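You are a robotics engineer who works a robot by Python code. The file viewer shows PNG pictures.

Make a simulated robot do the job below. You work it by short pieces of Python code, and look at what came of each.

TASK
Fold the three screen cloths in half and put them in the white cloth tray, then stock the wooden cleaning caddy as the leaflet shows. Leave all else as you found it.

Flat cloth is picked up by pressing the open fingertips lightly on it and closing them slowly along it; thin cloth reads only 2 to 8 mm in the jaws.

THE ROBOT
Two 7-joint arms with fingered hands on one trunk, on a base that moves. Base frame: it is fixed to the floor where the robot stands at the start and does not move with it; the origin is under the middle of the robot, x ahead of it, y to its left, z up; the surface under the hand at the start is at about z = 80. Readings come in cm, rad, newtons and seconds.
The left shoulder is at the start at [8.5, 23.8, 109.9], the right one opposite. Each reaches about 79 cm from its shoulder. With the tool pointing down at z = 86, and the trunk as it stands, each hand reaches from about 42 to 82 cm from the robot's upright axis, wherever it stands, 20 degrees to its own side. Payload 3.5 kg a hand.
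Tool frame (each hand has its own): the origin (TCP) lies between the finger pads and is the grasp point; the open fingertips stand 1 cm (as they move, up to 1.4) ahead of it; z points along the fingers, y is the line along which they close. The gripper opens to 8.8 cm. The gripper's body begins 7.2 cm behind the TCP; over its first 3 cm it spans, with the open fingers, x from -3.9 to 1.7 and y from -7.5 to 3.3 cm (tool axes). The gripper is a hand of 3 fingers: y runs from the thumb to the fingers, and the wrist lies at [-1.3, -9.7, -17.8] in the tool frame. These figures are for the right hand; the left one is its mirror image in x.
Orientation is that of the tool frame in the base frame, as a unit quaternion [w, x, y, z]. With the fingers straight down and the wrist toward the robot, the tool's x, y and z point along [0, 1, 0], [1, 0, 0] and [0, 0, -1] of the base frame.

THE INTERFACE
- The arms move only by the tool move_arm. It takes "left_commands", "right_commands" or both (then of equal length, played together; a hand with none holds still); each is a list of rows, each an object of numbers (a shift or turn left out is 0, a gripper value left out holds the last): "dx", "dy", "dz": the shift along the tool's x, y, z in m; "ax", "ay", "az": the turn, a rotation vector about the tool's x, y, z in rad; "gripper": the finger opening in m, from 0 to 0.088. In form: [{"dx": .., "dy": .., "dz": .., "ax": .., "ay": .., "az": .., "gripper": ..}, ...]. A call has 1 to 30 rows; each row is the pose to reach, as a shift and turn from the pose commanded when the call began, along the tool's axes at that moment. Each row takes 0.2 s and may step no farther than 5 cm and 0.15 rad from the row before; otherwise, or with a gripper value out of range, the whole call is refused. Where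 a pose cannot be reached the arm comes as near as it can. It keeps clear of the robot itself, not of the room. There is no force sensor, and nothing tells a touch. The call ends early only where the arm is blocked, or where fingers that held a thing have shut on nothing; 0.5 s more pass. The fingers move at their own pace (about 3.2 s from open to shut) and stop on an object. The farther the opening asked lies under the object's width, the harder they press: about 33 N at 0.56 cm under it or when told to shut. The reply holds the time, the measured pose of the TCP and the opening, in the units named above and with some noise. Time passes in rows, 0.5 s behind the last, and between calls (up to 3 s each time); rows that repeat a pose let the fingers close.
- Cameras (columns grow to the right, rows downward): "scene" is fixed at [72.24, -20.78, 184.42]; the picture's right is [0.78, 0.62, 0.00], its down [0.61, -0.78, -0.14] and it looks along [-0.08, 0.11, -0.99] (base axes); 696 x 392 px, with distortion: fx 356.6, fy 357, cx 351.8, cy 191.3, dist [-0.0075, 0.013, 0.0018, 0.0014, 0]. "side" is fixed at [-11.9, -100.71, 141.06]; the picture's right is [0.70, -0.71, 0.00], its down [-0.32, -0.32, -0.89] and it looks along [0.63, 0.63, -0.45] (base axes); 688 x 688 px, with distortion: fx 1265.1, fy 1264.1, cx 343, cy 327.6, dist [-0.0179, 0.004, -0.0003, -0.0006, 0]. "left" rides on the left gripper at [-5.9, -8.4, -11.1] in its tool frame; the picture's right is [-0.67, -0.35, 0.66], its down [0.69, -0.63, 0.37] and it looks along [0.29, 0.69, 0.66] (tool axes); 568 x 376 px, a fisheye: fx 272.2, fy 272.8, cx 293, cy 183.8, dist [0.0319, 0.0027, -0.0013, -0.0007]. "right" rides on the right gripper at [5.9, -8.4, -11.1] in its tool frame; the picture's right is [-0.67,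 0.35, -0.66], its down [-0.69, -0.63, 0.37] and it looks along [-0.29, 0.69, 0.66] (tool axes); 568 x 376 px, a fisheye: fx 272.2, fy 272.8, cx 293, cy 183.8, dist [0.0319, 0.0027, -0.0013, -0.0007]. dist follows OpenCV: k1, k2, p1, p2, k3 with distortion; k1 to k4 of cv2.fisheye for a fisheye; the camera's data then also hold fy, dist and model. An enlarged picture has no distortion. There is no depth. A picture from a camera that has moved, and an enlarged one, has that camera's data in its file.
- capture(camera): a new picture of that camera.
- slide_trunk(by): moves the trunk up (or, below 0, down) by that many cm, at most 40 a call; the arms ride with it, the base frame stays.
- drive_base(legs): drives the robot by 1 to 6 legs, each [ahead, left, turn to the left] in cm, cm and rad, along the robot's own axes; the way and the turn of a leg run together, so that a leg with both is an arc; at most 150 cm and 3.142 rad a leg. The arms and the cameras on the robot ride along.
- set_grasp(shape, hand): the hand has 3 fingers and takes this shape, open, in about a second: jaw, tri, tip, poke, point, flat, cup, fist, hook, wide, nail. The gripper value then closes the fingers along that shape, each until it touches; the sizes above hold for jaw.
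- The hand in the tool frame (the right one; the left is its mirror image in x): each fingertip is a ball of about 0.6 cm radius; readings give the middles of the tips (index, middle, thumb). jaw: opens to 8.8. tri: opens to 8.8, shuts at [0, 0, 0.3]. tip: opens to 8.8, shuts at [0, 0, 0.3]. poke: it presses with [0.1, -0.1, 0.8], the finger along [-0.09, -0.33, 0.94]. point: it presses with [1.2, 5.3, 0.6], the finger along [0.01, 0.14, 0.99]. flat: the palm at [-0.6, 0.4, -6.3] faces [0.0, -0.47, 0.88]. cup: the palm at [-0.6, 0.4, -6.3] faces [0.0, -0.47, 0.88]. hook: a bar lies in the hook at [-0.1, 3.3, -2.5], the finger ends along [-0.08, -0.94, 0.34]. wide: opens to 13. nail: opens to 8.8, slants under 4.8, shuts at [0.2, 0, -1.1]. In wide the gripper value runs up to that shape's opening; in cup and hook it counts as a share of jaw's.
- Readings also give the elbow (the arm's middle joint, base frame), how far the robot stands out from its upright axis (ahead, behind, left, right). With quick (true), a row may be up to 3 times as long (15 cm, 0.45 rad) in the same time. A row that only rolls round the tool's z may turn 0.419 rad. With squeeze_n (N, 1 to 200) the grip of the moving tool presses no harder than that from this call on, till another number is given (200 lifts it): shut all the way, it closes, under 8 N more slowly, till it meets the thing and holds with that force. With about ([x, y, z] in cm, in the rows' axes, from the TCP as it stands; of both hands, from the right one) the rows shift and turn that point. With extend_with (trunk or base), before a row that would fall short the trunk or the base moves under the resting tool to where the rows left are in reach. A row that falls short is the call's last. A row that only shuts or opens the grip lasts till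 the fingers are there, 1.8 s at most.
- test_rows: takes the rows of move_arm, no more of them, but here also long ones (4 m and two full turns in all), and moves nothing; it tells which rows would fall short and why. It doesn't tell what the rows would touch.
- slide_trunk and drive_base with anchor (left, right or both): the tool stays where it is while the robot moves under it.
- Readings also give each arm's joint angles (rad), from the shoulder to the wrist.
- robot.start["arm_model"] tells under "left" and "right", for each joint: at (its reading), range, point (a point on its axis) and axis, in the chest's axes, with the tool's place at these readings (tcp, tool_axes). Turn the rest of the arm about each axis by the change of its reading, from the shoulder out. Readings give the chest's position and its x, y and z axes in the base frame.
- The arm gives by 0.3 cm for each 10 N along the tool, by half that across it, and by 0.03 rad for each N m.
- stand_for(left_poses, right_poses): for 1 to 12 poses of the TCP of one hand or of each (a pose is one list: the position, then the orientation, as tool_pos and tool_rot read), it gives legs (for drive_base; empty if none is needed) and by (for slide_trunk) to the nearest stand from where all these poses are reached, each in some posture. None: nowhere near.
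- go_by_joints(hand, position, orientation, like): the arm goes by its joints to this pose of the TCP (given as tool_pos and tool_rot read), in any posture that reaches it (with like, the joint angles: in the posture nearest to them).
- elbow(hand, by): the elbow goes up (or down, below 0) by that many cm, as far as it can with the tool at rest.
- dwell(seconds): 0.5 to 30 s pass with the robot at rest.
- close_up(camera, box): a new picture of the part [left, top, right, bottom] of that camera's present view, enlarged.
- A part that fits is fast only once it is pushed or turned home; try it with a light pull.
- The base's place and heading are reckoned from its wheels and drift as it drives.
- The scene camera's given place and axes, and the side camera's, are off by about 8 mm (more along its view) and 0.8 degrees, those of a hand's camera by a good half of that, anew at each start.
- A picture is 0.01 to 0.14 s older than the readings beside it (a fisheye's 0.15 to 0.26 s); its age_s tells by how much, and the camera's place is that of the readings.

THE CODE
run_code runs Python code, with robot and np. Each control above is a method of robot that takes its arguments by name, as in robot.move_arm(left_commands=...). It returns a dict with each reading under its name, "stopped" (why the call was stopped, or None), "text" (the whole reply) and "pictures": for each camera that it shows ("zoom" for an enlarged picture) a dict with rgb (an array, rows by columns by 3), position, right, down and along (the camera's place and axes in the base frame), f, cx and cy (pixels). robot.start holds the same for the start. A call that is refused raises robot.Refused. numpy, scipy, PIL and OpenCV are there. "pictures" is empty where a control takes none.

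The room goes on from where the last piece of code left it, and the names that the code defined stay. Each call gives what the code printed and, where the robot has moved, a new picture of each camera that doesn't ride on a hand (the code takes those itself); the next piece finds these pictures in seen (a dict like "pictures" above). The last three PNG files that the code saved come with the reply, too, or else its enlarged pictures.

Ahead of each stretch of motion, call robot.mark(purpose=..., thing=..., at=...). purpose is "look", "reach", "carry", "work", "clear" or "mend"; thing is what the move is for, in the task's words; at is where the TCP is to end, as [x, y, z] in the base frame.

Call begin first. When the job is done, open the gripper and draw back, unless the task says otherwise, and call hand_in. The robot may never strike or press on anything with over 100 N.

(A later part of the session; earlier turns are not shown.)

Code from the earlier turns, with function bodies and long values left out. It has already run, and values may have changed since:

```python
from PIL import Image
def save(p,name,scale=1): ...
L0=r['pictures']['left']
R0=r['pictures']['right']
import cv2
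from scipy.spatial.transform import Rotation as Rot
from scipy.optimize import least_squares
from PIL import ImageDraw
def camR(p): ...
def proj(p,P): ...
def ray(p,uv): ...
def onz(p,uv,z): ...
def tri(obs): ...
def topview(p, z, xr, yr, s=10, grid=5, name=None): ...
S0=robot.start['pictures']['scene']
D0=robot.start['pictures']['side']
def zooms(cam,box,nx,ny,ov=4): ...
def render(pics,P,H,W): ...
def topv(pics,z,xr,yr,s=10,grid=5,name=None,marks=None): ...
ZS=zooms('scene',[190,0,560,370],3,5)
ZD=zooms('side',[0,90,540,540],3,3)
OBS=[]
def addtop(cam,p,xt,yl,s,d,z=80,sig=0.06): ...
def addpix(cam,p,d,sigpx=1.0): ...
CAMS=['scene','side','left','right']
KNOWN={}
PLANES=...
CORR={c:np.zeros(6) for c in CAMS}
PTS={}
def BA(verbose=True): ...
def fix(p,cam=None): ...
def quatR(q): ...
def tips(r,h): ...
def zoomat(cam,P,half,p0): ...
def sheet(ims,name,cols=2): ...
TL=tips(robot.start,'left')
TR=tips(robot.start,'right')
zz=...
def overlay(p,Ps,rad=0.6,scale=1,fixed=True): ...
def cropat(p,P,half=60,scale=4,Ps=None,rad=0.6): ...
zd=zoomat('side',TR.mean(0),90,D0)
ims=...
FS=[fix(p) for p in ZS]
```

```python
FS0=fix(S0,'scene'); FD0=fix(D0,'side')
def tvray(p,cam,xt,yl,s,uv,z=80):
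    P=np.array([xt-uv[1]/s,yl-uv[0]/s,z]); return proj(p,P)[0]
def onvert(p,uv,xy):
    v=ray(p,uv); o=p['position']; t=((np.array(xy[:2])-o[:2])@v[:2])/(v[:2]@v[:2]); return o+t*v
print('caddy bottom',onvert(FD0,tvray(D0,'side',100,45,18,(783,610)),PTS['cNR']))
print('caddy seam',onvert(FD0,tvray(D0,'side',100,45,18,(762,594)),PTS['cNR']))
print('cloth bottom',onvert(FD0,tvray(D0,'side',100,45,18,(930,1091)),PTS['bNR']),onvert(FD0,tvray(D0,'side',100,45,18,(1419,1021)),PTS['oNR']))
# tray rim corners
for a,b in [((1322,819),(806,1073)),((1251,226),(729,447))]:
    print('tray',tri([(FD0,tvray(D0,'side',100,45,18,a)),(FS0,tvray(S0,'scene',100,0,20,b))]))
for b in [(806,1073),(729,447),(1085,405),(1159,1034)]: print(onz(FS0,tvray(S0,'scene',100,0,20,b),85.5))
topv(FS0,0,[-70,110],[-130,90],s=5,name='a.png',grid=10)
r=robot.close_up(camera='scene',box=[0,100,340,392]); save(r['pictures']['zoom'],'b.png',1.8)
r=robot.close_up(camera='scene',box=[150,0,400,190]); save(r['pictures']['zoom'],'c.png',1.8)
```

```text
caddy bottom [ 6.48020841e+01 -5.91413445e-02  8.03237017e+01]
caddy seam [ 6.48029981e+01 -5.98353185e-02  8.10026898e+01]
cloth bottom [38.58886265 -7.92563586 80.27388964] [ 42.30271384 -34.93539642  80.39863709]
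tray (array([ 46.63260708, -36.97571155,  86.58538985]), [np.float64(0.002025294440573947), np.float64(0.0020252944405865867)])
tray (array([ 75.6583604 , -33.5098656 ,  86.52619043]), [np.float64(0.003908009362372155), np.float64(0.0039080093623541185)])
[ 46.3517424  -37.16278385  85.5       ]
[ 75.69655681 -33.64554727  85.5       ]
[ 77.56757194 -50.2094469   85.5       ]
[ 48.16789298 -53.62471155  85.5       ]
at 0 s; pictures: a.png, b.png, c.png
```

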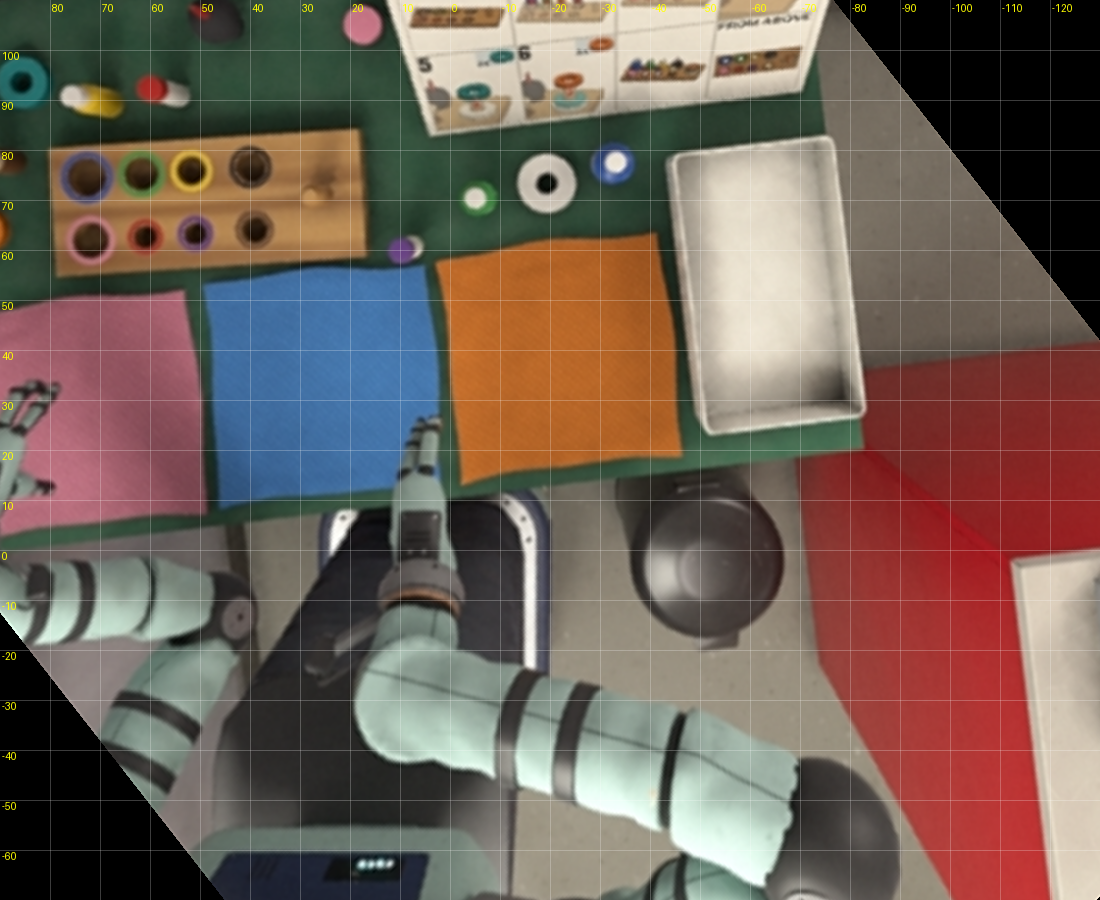

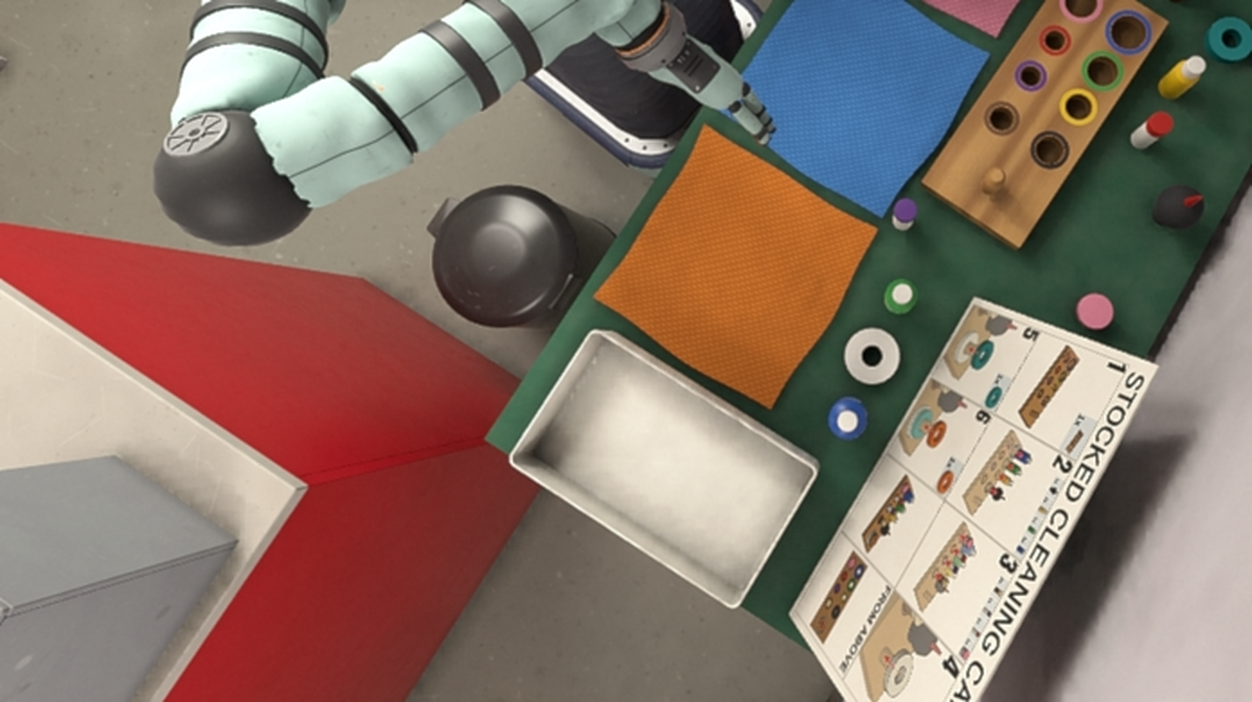

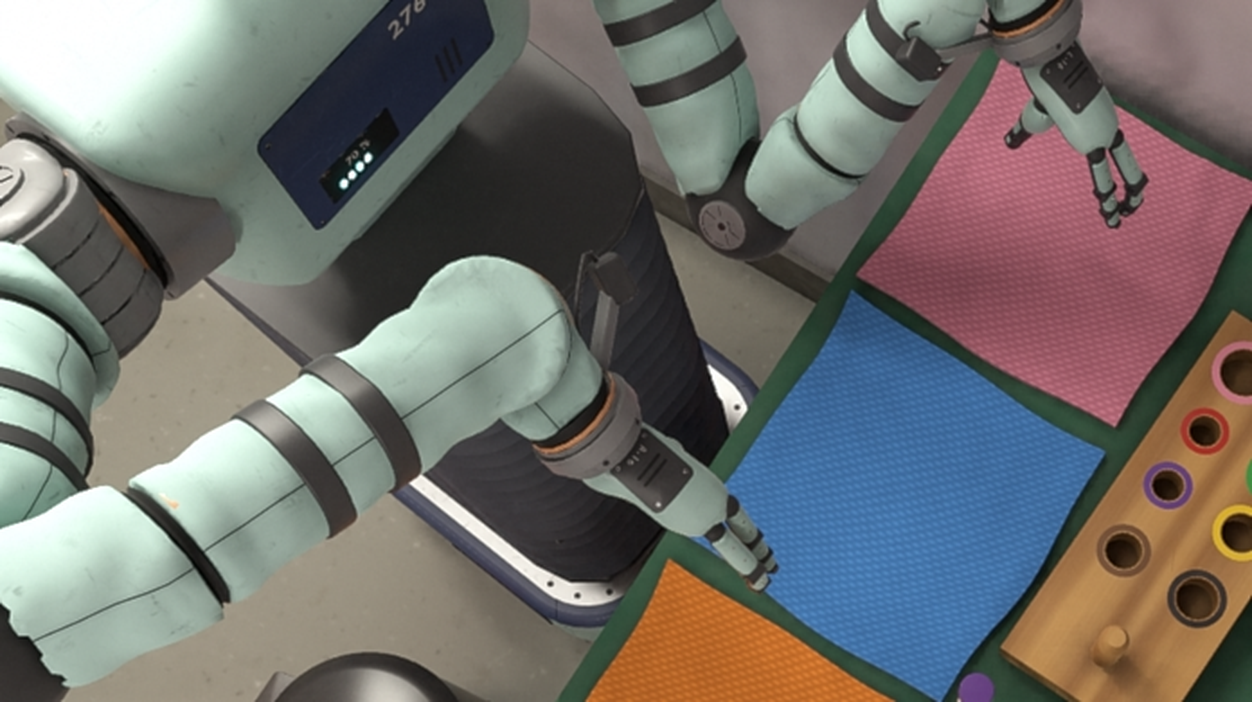

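```python
AM=robot.start['arm_model']
def rodr(a,t):
    K=np.array([[0,-a[2],a[1]],[a[2],0,-a[0]],[-a[1],a[0],0]]); return np.eye(3)+np.sin(t)*K+(1-np.cos(t))*K@K
ARM={}
for h in AM:
    m=AM[h]; ax=np.array(m['axis']); ax/=np.linalg.norm(ax,axis=1)[:,None]
    T=np.array(m['tool_axes']).T; U,_,Vt=np.linalg.svd(T)
    ARM[h]=dict(at=np.array(m['at']),rng=np.array(m['range']),pt=np.array(m['point']),ax=ax,tcp=np.array(m['tcp']),T=U@Vt)
def chest_of(r):
    C=np.array(r['chest axes']).T; U,_,Vt=np.linalg.svd(C); return np.array(r['chest position']),U@Vt
def fk(h,q,ch):
    m=ARM[h]; R=ch[1].copy(); t=ch[0].copy(); pts=[];axs=[]
    for i in range(7):
        pts.append(R@m['pt'][i]+t); axs.append(R@m['ax'][i])
        Ri=rodr(m['ax'][i],q[i]-m['at'][i]); t=t+R@(m['pt'][i]-Ri@m['pt'][i]); R=R@Ri
    return R@m['tcp']+t,R@m['T'],np.array(pts),np.array(axs)
def jac(h,q,ch):
    p,R,pts,axs=fk(h,q,ch); return p,R,pts,np.vstack([np.cross(axs,p-pts).T/30,axs.T])
def ik(h,p,R,q0,ch,it=60,mar=0.03):
    q=np.array(q0,float); lo,hi=ARM[h]['rng'].T
    for k in range(it):
        pc,Rc,pts,J=jac(h,q,ch); e=np.r_[(p-pc)/30,Rot.from_matrix(R@Rc.T).as_rotvec()]
        if np.linalg.norm(e)<3e-4: break
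        w=np.ones(7)
        for _ in range(3):
            Jw=J*w; dq=w*(Jw.T@np.linalg.solve(Jw@Jw.T+1e-3*np.eye(6),e))
            bad=((q+dq<lo+mar)&(dq<0)|(q+dq>hi-mar)&(dq>0))&(w>0)&((q<=lo+mar+1e-6)|(q>=hi-mar-1e-6))
            if not bad.any(): break
            w[bad]=0
        n=np.abs(dq).max()
        if n>0.3: dq*=0.3/n
        q=np.clip(q+dq,lo+mar,hi-mar)
    return q,np.linalg.norm(e),pts
def down(yaw_deg,pitch=0,roll=0):
    # fingers down; tool y heads yaw; pitch>0: fingers point ahead (wrist lower); roll about heading
    R0=np.array([[0,1,0],[1,0,0],[0,0,-1.]])
    return Rot.from_euler('z',yaw_deg,degrees=True).as_matrix()@Rot.from_euler('x',roll,degrees=True).as_matrix()@Rot.from_euler('y',-pitch,degrees=True).as_matrix()@R0
def Rq(R):
    q=Rot.from_matrix(R).as_quat(); return [q[3],q[0],q[1],q[2]]
CH0=chest_of(robot.start)
for h in ARM:
    p,R,pts,_=fk(h,robot.start[h+'_joint angles'],CH0); print(p.round(2),robot.start[h+'_tool_pos'],pts.round(1).tolist())
rng=np.random.default_rng(0)
def postures(h,p,R,ch,n=60):
    lo,hi=ARM[h]['rng'].T; out=[]
    for _ in range(n):
        q,e,pts=ik(h,np.array(p,float),R,rng.uniform(lo,hi),ch)
        if e<1e-3: out.append((q,pts[3],np.minimum(q-lo,hi-q).min()))
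    return sorted(out,key=lambda o:o[1][2])
for h,p in [('left',[46,39,81.4]),('right',[48,22.5,81.4])]:
    print(h)
    for q,el,m in postures(h,p,down(6.6),CH0): print(q.round(2),el.round(0),round(m,2))
```

```text
[46.65 30.48 90.95] [46.96, 30.51, 90.68] [[6.9, 17.3, 109.5], [8.5, 23.8, 109.9], [13.4, 20.8, 102.9], [27.0, 15.0, 87.6], [32.0, 20.5, 93.6], [36.9, 31.8, 108.7], [40.2, 31.8, 104.3]]
[ 45.53  -9.07 100.43] [45.85, -9.08, 100.12] [[6.9, -17.3, 109.5], [9.0, -23.1, 112.2], [15.1, -28.0, 116.6], [31.3, -37.3, 127.0], [34.5, -28.5, 124.9], [35.8, -10.3, 118.2], [39.1, -10.3, 113.8]]
left
[ 0.41  0.15  0.59  2.11  0.99 -2.16  0.5 ] [16. 29. 81.] 0.4
[ 0.4   0.16  0.58  2.11  0.99 -2.16  0.52] [16. 29. 81.] 0.4
[ 0.49  0.03  0.7   2.12  0.91 -2.21  0.38] [18. 25. 81.] 0.4
[ 0.51  0.01  0.72  2.12  0.9  -2.21  0.35] [19. 25. 81.] 0.39
[ 0.52  0.01  0.72  2.12  0.89 -2.21  0.35] [19. 25. 81.] 0.39
[ 0.53 -0.01  0.74  2.12  0.88 -2.22  0.33] [19. 24. 81.] 0.39
[ 0.31  0.34  0.44  2.11  1.07 -2.05  0.66] [14. 35. 82.] 0.41
[ 0.63 -0.1   0.86  2.12  2.34  2.23  1.74] [21. 21. 83.] 0.3
[ 0.65 -0.12  0.88  2.13  2.32  2.23  1.72] [22. 21. 83.] 0.28
[ 0.77 -0.2   1.03  2.13  0.66 -2.21  0.  ] [24. 18. 85.] 0.2
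[ 0.87 -0.25  1.15  2.13  2.18  2.18  1.48] [26. 16. 86.] 0.15
[ 0.19  0.68  0.24  2.1   1.14 -1.8   0.87] [11. 43. 86.] 0.41
[ 0.9  -0.26  1.19  2.13  2.17  2.17  1.45] [26. 15. 87.] 0.14
[ 0.93 -0.27  1.21  2.14  2.16  2.16  1.43] [27. 15. 87.] 0.13
[ 1.72 -0.2   2.12  2.13 -0.06 -1.71 -1.12] [ 36.  11. 105.] 0.2
[ 0.24  1.47 -0.32  2.1  -2.65  1.11 -2.46] [ 12.  54. 106.] 0.21
[ 0.27  1.51 -0.38  2.1  -2.64  1.07 -2.41] [ 13.  54. 107.] 0.22
[ 1.12  1.73 -1.43  2.14  0.88 -0.8   1.58] [ 16.  53. 115.] 0.38
[ 2.05  0.13  2.53  2.11 -0.33 -1.33 -1.68] [ 38.  16. 116.] 0.03
[ 2.05  0.13  2.54  2.11 -0.33 -1.33 -1.68] [ 38.  16. 117.] 0.03
[ 1.72  1.71 -2.12  2.13  0.74 -0.71  1.73] [ 18.  51. 118.] 0.38
[ 1.82  1.69 -2.24  2.12  0.71 -0.69  1.77] [ 19.  51. 118.] 0.32
[ 1.87  1.68 -2.3   2.12 -2.8   0.68 -1.7 ] [ 19.  51. 119.] 0.07
[ 1.88  1.68 -2.31  2.12  0.69 -0.68  1.79] [ 19.  51. 119.] 0.25
[ 1.98  1.65 -2.44  2.12 -2.83  0.65 -1.62] [ 20.  50. 120.] 0.03
[ 1.98  1.65 -2.44  2.12 -2.83  0.65 -1.62] [ 20.  50. 120.] 0.03
[ 1.98  1.65 -2.44  2.12 -2.83  0.65 -1.62] [ 20.  50. 120.] 0.03
[ 2.05  1.62 -2.53  2.11  0.6  -0.63  1.91] [ 20.  50. 120.] 0.04
[ 2.05  1.62 -2.54  2.11  0.6  -0.63  1.91] [ 20.  50. 120.] 0.03
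[-0.95  2.28  0.48  2.01 -2.77  0.54 -1.45] [ 20.  48. 121.] 0.1
[-0.91  2.31  0.43  2.02  0.61 -0.52  2.03] [ 21.  47. 122.] 0.24
[-0.89  2.33  0.4   2.02 -2.82  0.51 -1.34] [ 21.  47. 122.] 0.04
[-0.77  2.54  0.15  2.03  0.19 -0.44  2.6 ] [ 24.  43. 125.] 0.03
right
[ 1.2  -0.37 -0.75  1.02  2.51  1.83 -2.66] [28. -6. 94.] 0.03
[ 1.2  -0.37 -0.75  1.02  2.51  1.83 -2.66] [28. -6. 94.] 0.03
[ 1.2  -0.37 -0.75  1.02  2.51  1.83 -2.66] [28. -6. 94.] 0.03
[ 1.2  -0.37 -0.75  1.02  0.52 -1.83  1.64] [28. -6. 94.] 0.03
[ 1.2  -0.37 -0.75  1.02  0.52 -1.83  1.64] [28. -6. 94.] 0.03
[ 1.2  -0.37 -0.75  1.02  0.52 -1.83  1.64] [28. -6. 94.] 0.03
[ 1.2  -0.37 -0.75  1.02  0.52 -1.83  1.64] [28. -6. 94.] 0.03
[ 1.2  -0.37 -0.75  1.02  0.52 -1.83  1.64] [28. -6. 94.] 0.03
[ 1.2  -0.37 -0.75  1.02  0.52 -1.83  1.64] [28. -6. 94.] 0.03
[ 1.21 -0.37 -0.76  1.02  0.53 -1.83  1.64] [28. -6. 95.] 0.03
[ 1.24 -0.34 -0.81  1.02  0.59 -1.83  1.68] [29. -6. 95.] 0.06
[ 1.24 -0.34 -0.81  1.02  0.6  -1.83  1.68] [29. -7. 95.] 0.06
[ 1.31 -0.29 -0.92  1.03  0.73 -1.82  1.76] [30. -7. 96.] 0.11
[ 1.32 -0.28 -0.94  1.03  0.75 -1.82  1.78] [30. -7. 97.] 0.12
[ 1.36 -0.25 -1.    1.03  2.83  1.81 -2.46] [31. -8. 97.] 0.03
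[ 1.36 -0.25 -1.    1.03  2.83  1.81 -2.46] [31. -8. 97.] 0.03
[ 1.36 -0.25 -1.    1.03  2.83  1.81 -2.46] [31. -8. 97.] 0.03
[ 1.67 -0.14 -1.42  1.04  1.24 -1.59  2.02] [ 34.  -8. 105.] 0.26
[ 1.68 -0.14 -1.43  1.04 -2.83  1.58 -2.06] [ 34.  -8. 105.] 0.03
[ 1.71 -0.13 -1.47  1.04  1.28 -1.55  2.03] [ 34.  -8. 105.] 0.27
[ 1.77 -0.13 -1.54  1.04 -2.68  1.5  -1.97] [ 34.  -7. 107.] 0.19
[ 1.9  -0.14 -1.72  1.04 -2.43  1.35 -1.83] [ 34.  -6. 110.] 0.26
[ 2.02 -0.17 -1.87  1.04  1.61 -1.21  2.08] [ 33.  -5. 112.] 0.24
[ 2.36 -0.36 -2.36  1.02  2.14 -0.76  1.92] [ 27.   0. 117.] 0.04
[ 2.36 -0.36 -2.36  1.02  2.14 -0.75  1.92] [ 27.   0. 117.] 0.04
[ 2.38 -0.37 -2.39  1.02 -1.35  0.73 -1.62] [ 27.   1. 117.] 0.03
[ 2.38 -0.37 -2.39  1.02 -1.35  0.73 -1.62] [ 27.   1. 117.] 0.03
[ 2.38 -0.37 -2.39  1.02 -1.35  0.73 -1.62] [ 27.   1. 117.] 0.03
at 0 s; pictures: none, as the robot has not moved
```

```python
ST=dict(robot.start); CMD={}
def pose(r,h): return np.array(r[h+'_tool_pos'],float),quatR(r[h+'_tool_rot'])
def sync(hs=('left','right')):
    for h in hs: CMD[h]=pose(ST,h)
sync(); GRIP={'left':8.8,'right':8.8}
def upd(r):
    for k,v in r.items():
        if k!='pictures': ST[k]=v
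    return r
def show(hs=('left','right')):
    for h in hs:
        p,R=pose(ST,h); yaw=np.degrees(np.arctan2(R[1,1],R[0,1]))
        print(h,p.round(2),'err',(p-CMD[h][0]).round(2),np.degrees(Rot.from_matrix(R@CMD[h][1].T).as_rotvec()).round(1),'yaw %.1f'%yaw,'gap',ST[h+'_finger_gap'],'elb',ST[h+'_elbow'],'q',np.round(ST[h+'_joint angles'],2).tolist())
    print('t',ST['time_s'],'base',ST['robot x, y, heading'],'chest',ST['chest position'],'pitch',ST['chest axes'][0][2],'stopped',ST['stopped'])
def W(p=None,R=None,g=None,v=4.2,w=0.13,n=0): return dict(p=None if p is None else np.array(p,float),R=R,g=g,v=v,w=w,n=n)
def sample(paths,start=None,smooth=2.0):
    # paths: {hand:[W..]} equal length; returns {hand:[(p,R,g)...]}
    hs=list(paths); start=start or {h:(*CMD[h],GRIP[h]) for h in hs}
    K={h:[start[h]] for h in hs}; T=[0.]
    for i in range(len(paths[hs[0]])):
        c=1e-3
        for h in hs:
            w=paths[h][i]; a=K[h][-1]
            b=(a[0] if w['p'] is None else w['p'],a[1] if w['R'] is None else w['R'],a[2] if w['g'] is None else w['g']); K[h].append(b)
            c=max(c,np.linalg.norm(b[0]-a[0])/w['v'],Rot.from_matrix(b[1]@a[1].T).magnitude()/w['w'],w['n'])
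        T.append(T[-1]+c)
    T=np.array(T); N=int(np.ceil(T[-1]+smooth-1e-6)); out={}
    ts=np.arange(1,N+1)*(T[-1]+smooth)/N
    offs=np.linspace(-smooth,0,9) if smooth>0 else np.zeros(1)
    from scipy.spatial.transform import Slerp
    for h in hs:
        P=np.array([k[0] for k in K[h]]); G=np.array([k[2] for k in K[h]]); S=Slerp(T,Rot.from_matrix([k[1] for k in K[h]])); out[h]=[]
        for t in ts:
            tt=np.clip(t+offs,0,T[-1])
            out[h].append((np.array([np.interp(tt,T,P[:,j]).mean() for j in range(3)]),S(tt).mean().as_matrix(),float(np.interp(tt,T,G).mean())))
    return out
def torows(ref,seq,g0=None):
    rows=[]
    for p,R,g in seq:
        d=ref[1].T@(p-ref[0])/100; a=Rot.from_matrix(ref[1].T@R).as_rotvec()
        row=dict(dx=d[0],dy=d[1],dz=d[2],ax=a[0],ay=a[1],az=a[2])
        if g0 is None or abs(g-g0)>1e-6: row['gripper']=min(max(g,0),8.8)/100; g0=None
        rows.append({k:float(v) for k,v in row.items()})
    return rows
def play(seqs,**kw):
    hs=list(seqs); N=len(seqs[hs[0]]); k=int(np.ceil(N/30)); step=int(np.ceil(N/k))
    for i in range(0,N,step):
        a={h+'_commands':torows(CMD[h],seqs[h][i:i+step],GRIP[h]) for h in hs}
        r=upd(robot.move_arm(**a,**kw))
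        for h in hs:
            l=seqs[h][i:i+step][-1]; CMD[h]=(l[0].copy(),l[1].copy()); GRIP[h]=l[2]
        if r['stopped']:
            print('STOPPED',r['stopped']); print(r['text'][:600]); sync(hs); return False
    return True
def test(seqs):
    hs=list(seqs); N=len(seqs[hs[0]]); idx=np.unique(np.linspace(0,N-1,min(N,30)).round().astype(int))
    r=robot.test_rows(**{h+'_commands':torows(CMD[h],[seqs[h][i] for i in idx]) for h in hs}); return r['text']
def go(paths,smooth=2.0,**kw): return play(sample(paths,smooth=smooth),**kw)
def simq(seqs,ch=None,q0=None,every=3,quiet=False):
    ch=ch or chest_of(ST); res={}
    for h in seqs:
        q=np.array((q0 or {}).get(h,ST[h+'_joint angles'])); lo,hi=ARM[h]['rng'].T
        for i,(p,R,g) in enumerate(seqs[h]):
            q,e,pts=ik(h,p,R,q,ch)
            if not quiet and (i%every==0 or i==len(seqs[h])-1): print(h,i,p.round(0),'elb',pts[3].round(0),'q',q.round(2),'mar %.2f'%np.minimum(q-lo,hi-q).min(),'FAIL %.3f'%e if e>2e-3 else '')
        res[h]=q
    return res
TH=6.8; U=np.array([np.cos(np.radians(TH)),np.sin(np.radians(TH)),0]); V=np.array([-U[1],U[0],0]); EZ=np.array([0,0,1.])
tc=[onz(FS0,tvray(S0,'scene',100,0,20,b),86.55) for b in [(806,1073),(729,447),(1085,405),(1159,1034)]]
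TRAY=np.mean(tc,0); TRAY[2]=0; print('tray',np.round(tc,1),TRAY)
def P7(p,R): return [float(x) for x in list(p)+Rq(R)]
Rt=down(TH-90)
Lp=[P7(TRAY+8.5*U+v*V+z*EZ,Rt) for v,z in [(10,97),(-3,82.5),(-3,97)]]; Rp=[P7(TRAY-8.5*U+v*V+z*EZ,Rt) for v,z in [(10,97),(-3,82.5),(-3,97)]]
print(robot.stand_for(left_poses=Lp,right_poses=Rp)['text'])
for n,c in [('o',(53.2,-21.2)),('b',(50,5.4)),('p',(46.9,31.8))]:
    c=np.array([*c,0]); R=down(TH)
    print(n,robot.stand_for(left_poses=[P7(c+8.5*V+z*EZ,R) for z in(81.4,97)],right_poses=[P7(c-8.5*V+z*EZ,R) for z in(81.4,97)])['text'])
```

```text
tray [[ 46.6 -37.   86.6]
 [ 75.7 -33.5  86.6]
 [ 77.5 -49.9  86.6]
 [ 48.4 -53.3  86.5]] [ 62.05175723 -43.41128727   0.        ]
legs: [[22.5, -7.5, 0.0], [0.0, 0.0, -0.524]]
by: 0.0
o legs: [[0.0, 0.0, -0.262]]
by: 0.0
b legs: []
by: 0.0
p legs: [[0.0, 7.5, 0.0]]
by: -10.0
at 0 s; pictures: scene, side
```

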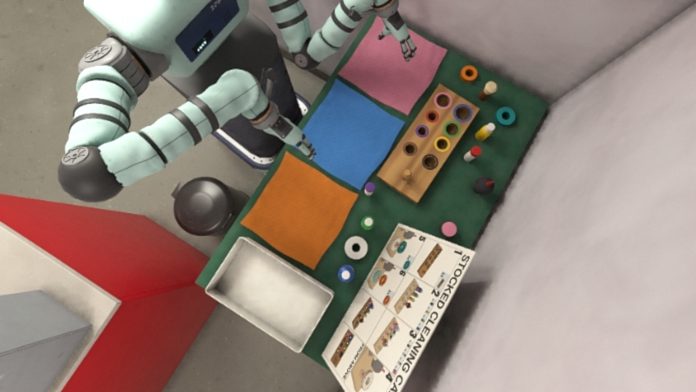

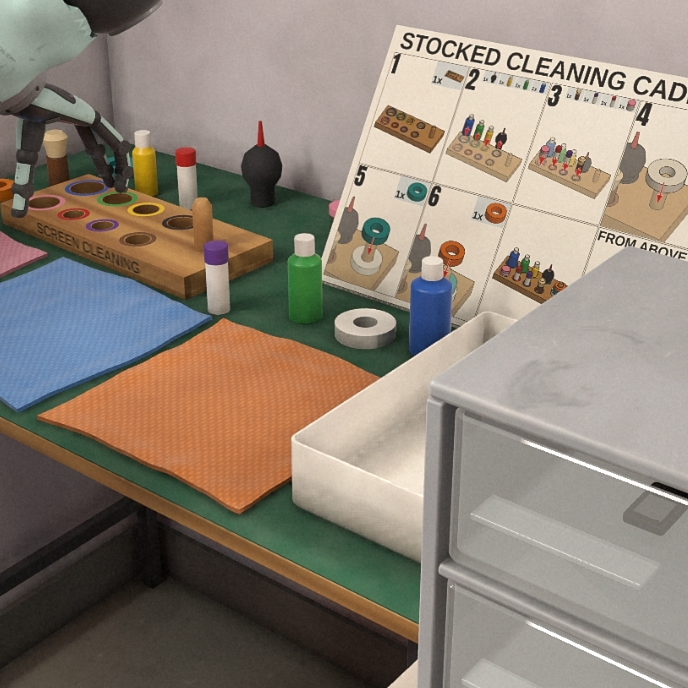

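```python
def Rz(d): return Rot.from_euler('z',d,degrees=True).as_matrix()
def chest_at(x,y,hd,dz=0,pitch=None,cx=None):
    pitch=0.2 if pitch is None else pitch; cx=3.06 if cx is None else cx
    return np.array([x,y,0])+Rz(hd)@np.array([cx,-0.17,110.13+dz]),Rz(hd)@Rot.from_euler('y',pitch).as_matrix()
def ride(ps,b0,b1,dz=0):
    p,R=ps[:2]; Rr=Rz(b1[2]-b0[2]); return (np.array([b1[0],b1[1],dz])+Rr@(p-np.array([b0[0],b0[1],0])),Rr@R)+tuple(ps[2:])
CL={'o':np.array([53.2,-21.2,0]),'b':np.array([50,5.4,0]),'p':np.array([46.9,31.8,0])}
def simcycle(k,b1,b2,dz,pit,cx,q,st,b0,dz0=0):
    st={h:ride(st[h],b0,b1,dz0) for h in st}; c=CL[k]; R=down(TH); sg={'left':1,'right':-1}
    s=sample({h:[W(c+sg[h]*8.5*V+87*EZ,R),W(c+sg[h]*8.5*V+81.4*EZ),W(c+sg[h]*8.5*V+97*EZ)] for h in st},st)
    print('--pick',k); q=simq(s,chest_at(*b1,dz,pit,cx),q,every=4)
    st={h:ride(s[h][-1],b1,b2) for h in st}
    s=sample({h:[W(TRAY+sg[h]*8.5*U+12*V+97*EZ,Rt),W(TRAY+sg[h]*8.5*U-3*V+82.5*EZ),W(TRAY+sg[h]*8.5*U-3*V+97*EZ)] for h in st},st)
    print('--place'); q=simq(s,chest_at(*b2,dz,pit,cx),q,every=4)
    return q,{h:s[h][-1] for h in st}
st={h:(*CMD[h],8.8) for h in CMD}
q,st=simcycle('o',(6,0,-22),(13,-3,-55),8,0.12,1.5,None,st,(0,0,0),8)
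q,st=simcycle('b',(3,2,0),(13,-3,-55),8,0.12,1.5,q,st,(13,-3,-55))
q,st=simcycle('p',(3,8,22),(13,-3,-55),8,0.12,1.5,q,st,(13,-3,-55))
```

```text
--pick o
left 0 [61. 10. 98.] elb [35.  7. 94.] q [ 0.73 -0.18  0.62  2.21  0.89 -2.65  0.58] mar 0.22 
left 4 [56. -3. 92.] elb [26.  8. 91.] q [ 0.43 -0.28 -0.03  2.1   0.24 -2.17  0.94] mar 0.12 
left 8 [ 52. -13.  84.] elb [23.  6. 91.] q [ 0.37 -0.34 -0.3   1.72 -0.12 -1.93  1.37] mar 0.06 
left 12 [ 52. -13.  96.] elb [28.  2. 94.] q [ 0.62 -0.37 -0.25  1.88  0.2  -2.49  1.55] mar 0.03 
left 13 [ 52. -13.  97.] elb [28.  2. 95.] q [ 0.65 -0.37 -0.25  1.89  0.24 -2.55  1.59] mar 0.03 
right 0 [ 45. -26. 107.] elb [ 20. -46. 135.] q [ 2.1   1.03 -1.74  2.17 -2.3   1.4  -1.86] mar 0.34 
right 4 [ 50. -28.  96.] elb [ 23. -47. 126.] q [ 1.8   0.95 -1.81  1.96 -2.48  1.01 -1.97] mar 0.39 
right 8 [ 54. -30.  84.] elb [ 25. -46. 118.] q [ 1.54  0.78 -1.84  1.59 -2.49  0.63 -2.11] mar 0.37 
right 12 [ 54. -30.  96.] elb [ 24. -46. 127.] q [ 1.82  0.92 -1.87  1.76 -2.17  0.7  -2.29] mar 0.70 
right 13 [ 54. -30.  97.] elb [ 23. -46. 128.] q [ 1.85  0.93 -1.87  1.76 -2.13  0.71 -2.32] mar 0.68 
--place
left 0 [ 46. -39.  97.] elb [ 34. -13.  94.] q [ 0.65 -0.35 -0.23  1.92  0.28 -2.54  1.55] mar 0.06 
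left 4 [ 57. -35.  97.] elb [ 43. -10.  93.] q [ 0.64 -0.03  0.06  2.04  0.82 -2.43  1.01] mar 0.37 
left 8 [ 68. -32.  96.] elb [52. -7. 95.] q [ 0.7   0.27  0.36  1.76  1.3  -2.28  0.4 ] mar 0.58 
left 12 [ 70. -42.  86.] elb [ 52. -10.  98.] q [ 0.84  0.24  0.25  1.15  0.9  -1.59 -0.09] mar 0.64 
left 16 [ 71. -45.  93.] elb [ 54. -14. 103.] q [ 1.03  0.25  0.26  1.04  0.9  -1.68 -0.01] mar 0.66 
left 18 [ 71. -45.  97.] elb [ 54. -15. 104.] q [ 1.08  0.26  0.28  1.07  0.94 -1.8   0.07] mar 0.66 
right 0 [ 38. -53.  97.] elb [  3. -51. 128.] q [ 1.85  0.91 -1.86  1.77 -2.18  0.75 -2.25] mar 0.68 
right 4 [ 45. -44.  97.] elb [ 14. -46. 128.] q [ 1.96  0.51 -1.81  1.72 -2.4   1.3  -1.69] mar 0.47 
right 8 [ 52. -34.  96.] elb [ 25. -36. 125.] q [ 2.03  0.01 -1.77  1.23 -2.24  1.69 -1.54] mar 0.41 
right 12 [ 54. -44.  86.] elb [ 25. -36. 116.] q [ 1.73 -0.1  -1.87  0.75 -2.29  1.46 -1.68] mar 0.30 
right 16 [ 54. -47.  93.] elb [ 24. -37. 120.] q [ 1.84  0.01 -1.82  0.78 -2.22  1.5  -1.82] mar 0.41 
right 18 [ 54. -47.  97.] elb [ 24. -38. 122.] q [ 1.91  0.05 -1.8   0.83 -2.19  1.55 -1.85] mar 0.45 
--pick b
left 0 [70. 25. 97.] elb [ 36.  28. 103.] q [ 1.04  0.24  0.28  1.15  0.93 -1.83  0.12] mar 0.64 
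left 4 [58. 18. 91.] elb [25. 22. 92.] q [ 0.61 -0.07  0.11  1.83  0.62 -2.01  0.6 ] mar 0.33 
left 8 [49. 14. 84.] elb [14. 20. 89.] q [ 0.24 -0.17 -0.21  2.    0.22 -1.83  0.86] mar 0.23 
left 12 [49. 14. 96.] elb [20. 13. 92.] q [ 0.5  -0.37 -0.06  2.16  0.33 -2.34  0.88] mar 0.03 
left 13 [49. 14. 97.] elb [21. 13. 93.] q [ 0.53 -0.37 -0.05  2.17  0.37 -2.4   0.92] mar 0.03 
right 0 [62. 10. 97.] elb [ 38. -10. 123.] q [ 1.91  0.09 -1.81  0.92 -2.21  1.53 -1.82] mar 0.50 
right 4 [56.  2. 91.] elb [ 40. -21. 124.] q [ 1.86  0.46 -1.89  1.64 -2.48  1.3  -1.55] mar 0.39 
right 8 [51. -3. 84.] elb [ 40. -27. 121.] q [ 1.71  0.6  -2.02  1.87 -2.82  1.15 -1.43] mar 0.04 
right 12 [51. -3. 96.] elb [ 38. -29. 130.] q [ 1.98  0.76 -1.94  2.04 -2.53  1.17 -1.59] mar 0.34 
right 13 [51. -3. 97.] elb [ 38. -29. 131.] q [ 2.    0.77 -1.93  2.04 -2.49  1.17 -1.61] mar 0.37 
--place
left 0 [ 50. -34.  97.] elb [ 33. -11.  93.] q [ 0.55 -0.35 -0.    2.17  0.42 -2.41  0.87] mar 0.05 
left 4 [ 65. -31.  97.] elb [ 45. -13.  95.] q [ 0.78 -0.06  0.56  1.92  1.07 -2.52  0.39] mar 0.34 
left 8 [ 70. -39.  89.] elb [ 50. -11.  97.] q [ 0.82  0.13  0.45  1.35  0.87 -1.85 -0.08] mar 0.53 
left 12 [ 71. -45.  89.] elb [ 52. -15. 102.] q [ 1.01  0.17  0.39  0.98  0.76 -1.58 -0.15] mar 0.58 
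left 15 [ 71. -45.  97.] elb [ 52. -16. 104.] q [ 1.11  0.18  0.44  1.08  0.81 -1.83 -0.01] mar 0.58 
right 0 [ 37. -45.  97.] elb [  9. -49. 131.] q [ 2.01  0.73 -1.92  2.02 -2.48  1.21 -1.58] mar 0.38 
right 4 [ 49. -35.  97.] elb [ 23. -38. 128.] q [ 2.07  0.15 -1.8   1.46 -2.24  1.6  -1.47] mar 0.55 
right 8 [ 53. -41.  89.] elb [ 25. -36. 119.] q [ 1.84 -0.07 -1.89  0.92 -2.23  1.51 -1.59] mar 0.33 
right 12 [ 54. -47.  89.] elb [ 25. -36. 117.] q [ 1.77 -0.06 -1.89  0.68 -2.19  1.42 -1.79] mar 0.34 
right 15 [ 54. -47.  97.] elb [ 24. -38. 123.] q [ 1.93  0.05 -1.85  0.83 -2.14  1.52 -1.84] mar 0.45 
--pick p
left 0 [57. 54. 97.] elb [ 25.  43. 103.] q [ 1.08  0.15  0.44  1.14  0.81 -1.86  0.02] mar 0.55 
left 4 [49. 44. 90.] elb [17. 33. 93.] q [ 0.67 -0.16  0.29  1.73  0.62 -1.95  0.24] mar 0.24 
left 8 [46. 40. 86.] elb [13. 29. 91.] q [ 0.46 -0.25  0.16  1.84  0.48 -1.82  0.26] mar 0.16 
left 12 [46. 40. 97.] elb [20. 27. 96.] q [ 0.75 -0.37  0.33  1.98  0.57 -2.3   0.4 ] mar 0.03 
right 0 [55. 37. 97.] elb [ 40.  10. 123.] q [ 1.93  0.08 -1.85  0.91 -2.15  1.51 -1.79] mar 0.49 
right 4 [50. 27. 90.] elb [ 45.   3. 125.] q [ 1.9   0.37 -1.96  1.63 -2.42  1.4  -1.35] mar 0.44 
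right 8 [48. 23. 86.] elb [ 46.   1. 123.] q [ 1.84  0.41 -2.04  1.79 -2.59  1.38 -1.2 ] mar 0.27 
right 12 [48. 23. 97.] elb [ 45.  -2. 131.] q [ 2.07  0.57 -1.93  1.93 -2.37  1.43 -1.37] mar 0.49 
--place
left 0 [ 55. -37.  97.] elb [ 36. -15.  96.] q [ 0.76 -0.36  0.36  1.98  0.61 -2.32  0.38] mar 0.05 
left 4 [ 67. -32.  97.] elb [ 45. -15.  98.] q [ 0.9  -0.09  0.75  1.79  1.01 -2.51  0.14] mar 0.32 
left 8 [ 70. -41.  87.] elb [ 49. -13.  98.] q [ 0.89  0.09  0.52  1.19  0.73 -1.7  -0.21] mar 0.49 
left 12 [ 71. -45.  93.] elb [ 51. -16. 103.] q [ 1.08  0.13  0.51  1.04  0.7  -1.73 -0.13] mar 0.53 
left 14 [ 71. -45.  97.] elb [ 51. -17. 104.] q [ 1.14  0.13  0.54  1.08  0.73 -1.85 -0.06] mar 0.53 
right 0 [ 39. -43.  97.] elb [ 14. -45. 131.] q [ 2.07  0.53 -1.92  1.9  -2.36  1.45 -1.37] mar 0.51 
right 4 [ 51. -34.  97.] elb [ 24. -35. 127.] q [ 2.09  0.03 -1.82  1.29 -2.16  1.64 -1.47] mar 0.43 
right 8 [ 53. -43.  87.] elb [ 25. -35. 117.] q [ 1.77 -0.1  -1.94  0.78 -2.19  1.43 -1.64] mar 0.30 
right 12 [ 54. -47.  93.] elb [ 24. -37. 120.] q [ 1.86 -0.01 -1.9   0.77 -2.13  1.45 -1.79] mar 0.39 
right 14 [ 54. -47.  97.] elb [ 24. -37. 123.] q [ 1.94  0.04 -1.87  0.83 -2.1   1.5  -1.83] mar 0.44
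at 0 s; pictures: none, as the robot has not moved
```

```python
def tabv(pics,z,c,hu,hv,s=20):
    H=int(2*hu*s); Wd=int(2*hv*s); vv,uu=np.meshgrid(hv-np.arange(Wd)/s,hu-np.arange(H)/s)
    P=np.array([c[0],c[1],z])+uu.reshape(-1,1)*U+vv.reshape(-1,1)*V
    return render(pics,P,H,Wd),uu,vv
def cmask(im,k):
    h=cv2.cvtColor(im,cv2.COLOR_RGB2HSV).astype(int); H,S,Vv=h[...,0],h[...,1],h[...,2]
    return {'o':(H>6)&(H<20)&(S>170)&(Vv>100),'b':(H>98)&(H<114)&(S>110)&(Vv>90),'p':((H>160)|(H<2))&(S>70)&(Vv>100)}[k]
PIN={}
for k in 'obp':
    im,uu,vv=tabv(FS,80.77,CL[k],14,13.2); m=cmask(im,k)
    row=[]
    for v in (11,8.5,4,0,-4,-8.5,-11):
        j=np.argmin(abs(vv[0]-v)); col=uu[m[:,j],j]; row.append((v,round(col.max(),2),round(col.min(),2),round((col.max()+col.min())/2,2)))
    i=np.argmin(abs(uu[:,0])); rr=vv[i,m[i]]
    print(k,np.array(row).tolist(),'v range',rr.max().round(2),rr.min().round(2))
def base(): b=ST['robot x, y, heading']; return np.array([b[0],b[1],np.degrees(b[2])])
def drive_to(x,y,hd,**kw):
    b=base(); d=Rz(-b[2])@np.array([x-b[0],y-b[1],0]); a=np.radians(hd-b[2])
    if abs(a)>1e-4:
        M=np.array([[np.sin(a),-(1-np.cos(a))],[1-np.cos(a),np.sin(a)]])/a; d=np.linalg.solve(M,d[:2])
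    r=upd(robot.drive_base(legs=[[float(d[0]),float(d[1]),float(a)]],**kw)); sync(); return r
robot.mark(purpose='reach',thing='orange screen cloth',at=[52.4,-12.8,81.4])
r=upd(robot.slide_trunk(by=8)); sync(); show()
r=drive_to(6,0,-26); show()
```

```text
o [[11.0, 12.5, -12.35, 0.07], [8.5, 12.55, -11.9, 0.33], [4.0, 12.95, -11.75, 0.6], [0.0, 13.35, -11.9, 0.73], [-4.0, 12.9, -11.75, 0.58], [-8.5, 12.55, -11.9, 0.33], [-11.0, 12.6, -12.2, 0.2]] v range 12.15 -12.95
b [[11.0, 13.0, -11.8, 0.6], [8.5, 12.95, -11.55, 0.7], [4.0, 13.15, -11.7, 0.73], [0.0, 13.35, -11.95, 0.7], [-4.0, 12.95, -12.0, 0.47], [-8.5, 12.25, -7.7, 2.28], [-11.0, 12.15, -4.7, 3.73]] v range 12.2 -13.15
p [[11.0, 12.55, -12.25, 0.15], [8.5, 12.6, -11.9, 0.35], [4.0, 12.95, -11.85, 0.55], [0.0, 13.25, -12.0, 0.62], [-4.0, 12.9, -11.85, 0.52], [-8.5, 12.45, -12.05, 0.2], [-11.0, 12.45, -12.4, 0.03]] v range 12.25 -13.1
left [46.96 30.57 98.55] err [0. 0. 0.] [0. 0. 0.] yaw 0.2 gap 8.77 elb [20.3, 30.9, 93.3] q [0.53, 0.26, 0.3, 2.15, 1.32, -2.6, 1.06]
right [ 45.86  -9.02 108.03] err [0. 0. 0.] [0. 0. 0.] yaw -0.2 gap 8.77 elb [29.3, -37.0, 134.41] q [2.05, 1.03, -1.68, 2.15, -2.32, 1.45, -1.89]
t 1.5 base [0.25, 0.15, 0.005] chest [0.3, 0.07, 118.56] pitch -0.1022 stopped None
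left [61.35  6.18 98.65] err [0. 0. 0.] [0. 0. 0.] yaw -26.5 gap 8.77 elb [37.6, 18.4, 93.3] q [0.54, 0.26, 0.31, 2.15, 1.33, -2.6, 1.06]
right [ 42.71 -28.73 108.07] err [0. 0. 0.] [0. 0. 0.] yaw -26.7 gap 8.77 elb [15.3, -46.3, 134.4] q [2.05, 1.03, -1.68, 2.15, -2.32, 1.45, -1.89]
t 3.7 base [5.34, -0.21, -0.465] chest [6.01, -0.33, 118.54] pitch -0.1033 stopped None
at 4 s; pictures: scene, side
```

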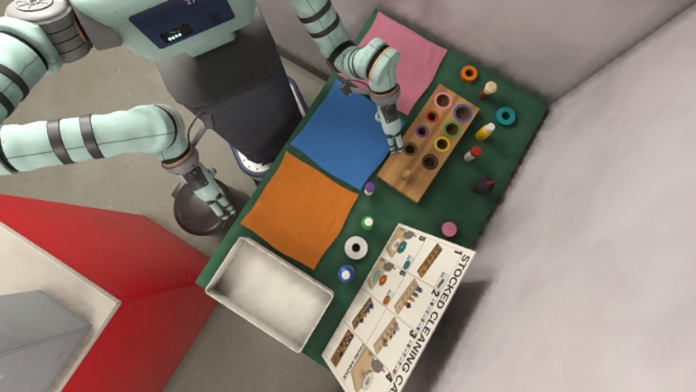

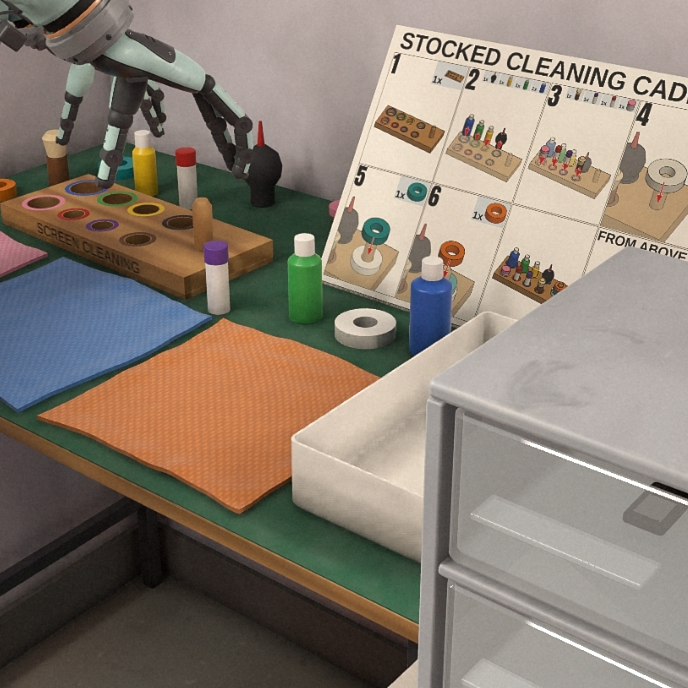

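```python
SG={'left':1,'right':-1}
c=CL['o']+0.33*U-0.2*V; R=down(TH)
paths={h:[W(c+SG[h]*8.6*V+90*EZ+(1.5*V if h=='left' else 0),R,7.2),W(c+SG[h]*8.6*V+84*EZ,R,7.0,v=3)] for h in SG}
s=sample(paths); print(test(s)); simq(s,every=4)
```

```text
every row is in reach
left fingertips at the last pose, as now bent (base frame): [[57.3, -12.7, 84.0], [57.2, -11.3, 83.9], [47.4, -13.4, 84.1]]
right fingertips at the last pose, as now bent (base frame): [[59.2, -28.8, 84.0], [59.5, -30.2, 83.9], [49.5, -30.5, 84.1]]
left 0 [61.  5. 98.] elb [37. 18. 93.] q [ 0.53  0.24  0.27  2.15  1.25 -2.56  1.06] mar 0.30 
left 4 [55. -6. 93.] elb [32. 12. 91.] q [ 0.47  0.01 -0.19  2.07  0.59 -2.44  1.48] mar 0.41 
left 8 [ 53. -13.  85.] elb [30. 11. 91.] q [ 0.47 -0.03 -0.43  1.77  0.33 -2.23  1.78] mar 0.37 
left 9 [ 53. -13.  84.] elb [30. 11. 91.] q [ 0.47 -0.02 -0.45  1.75  0.33 -2.2   1.79] mar 0.38 
right 0 [ 43. -29. 107.] elb [ 16. -46. 134.] q [ 2.02  1.01 -1.69  2.13 -2.33  1.41 -1.91] mar 0.39 
right 4 [ 51. -30.  95.] elb [ 20. -46. 125.] q [ 1.72  0.84 -1.73  1.77 -2.37  0.92 -2.17] mar 0.50 
right 8 [ 55. -30.  85.] elb [ 23. -44. 117.] q [ 1.51  0.65 -1.76  1.41 -2.28  0.62 -2.38] mar 0.58 
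right 9 [ 55. -30.  84.] elb [ 23. -44. 116.] q [ 1.49  0.64 -1.76  1.4  -2.29  0.61 -2.37] mar 0.57
at 4 s; pictures: scene, side
```

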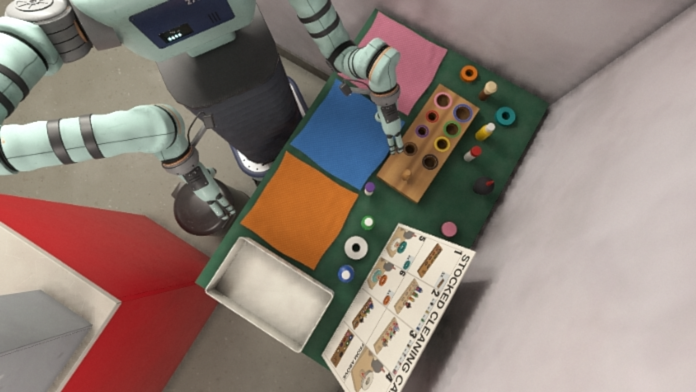

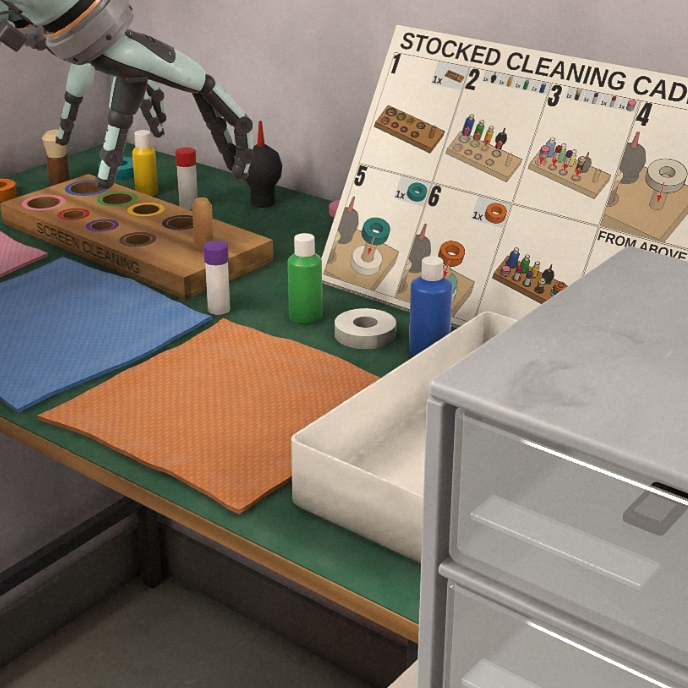

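```python
play(s); show()
def zoomP(cam,P,half):
    p0={'scene':S0,'side':D0}[cam]; return zoomat(cam,np.array(P,float),half,p0)
def alltips(): return np.vstack([tips(ST,'left'),tips(ST,'right')])
T=alltips(); print(ST['left_fingertips'],ST['right_fingertips'])
a=zoomP('side',T.mean(0)+3*EZ,130); overlay(a,T,scale=1.6).save('a.png')
b=zoomP('scene',T.mean(0),50); overlay(b,T,scale=1.8).save('b.png')
```

```text
left [ 52.36 -12.78  84.23] err [-0.17  0.04  0.23] [-0.2 -0.   0. ] yaw 6.8 gap 6.85 elb [33.0, 12.5, 91.5] q [0.52, 0.08, -0.54, 1.78, 0.52, -2.31, 1.97]
right [ 54.48 -29.8   84.24] err [-0.09  0.1   0.24] [ 0.  -0.2  0. ] yaw 6.8 gap 6.91 elb [23.0, -44.1, 116.7] q [1.5, 0.65, -1.76, 1.43, -2.32, 0.62, -2.35]
t 6.9 base [5.35, -0.21, -0.465] chest [5.97, -0.35, 118.51] pitch -0.1032 stopped None
[[-0.54, 4.13, 0.39], [0.91, 4.1, 0.24], [-0.05, -4.1, 0.23]] [[0.49, 4.16, 0.29], [-0.89, 4.08, 0.31], [0.05, -4.22, 0.21]]
at 7 s; pictures: scene, side, a.png, b.png
```

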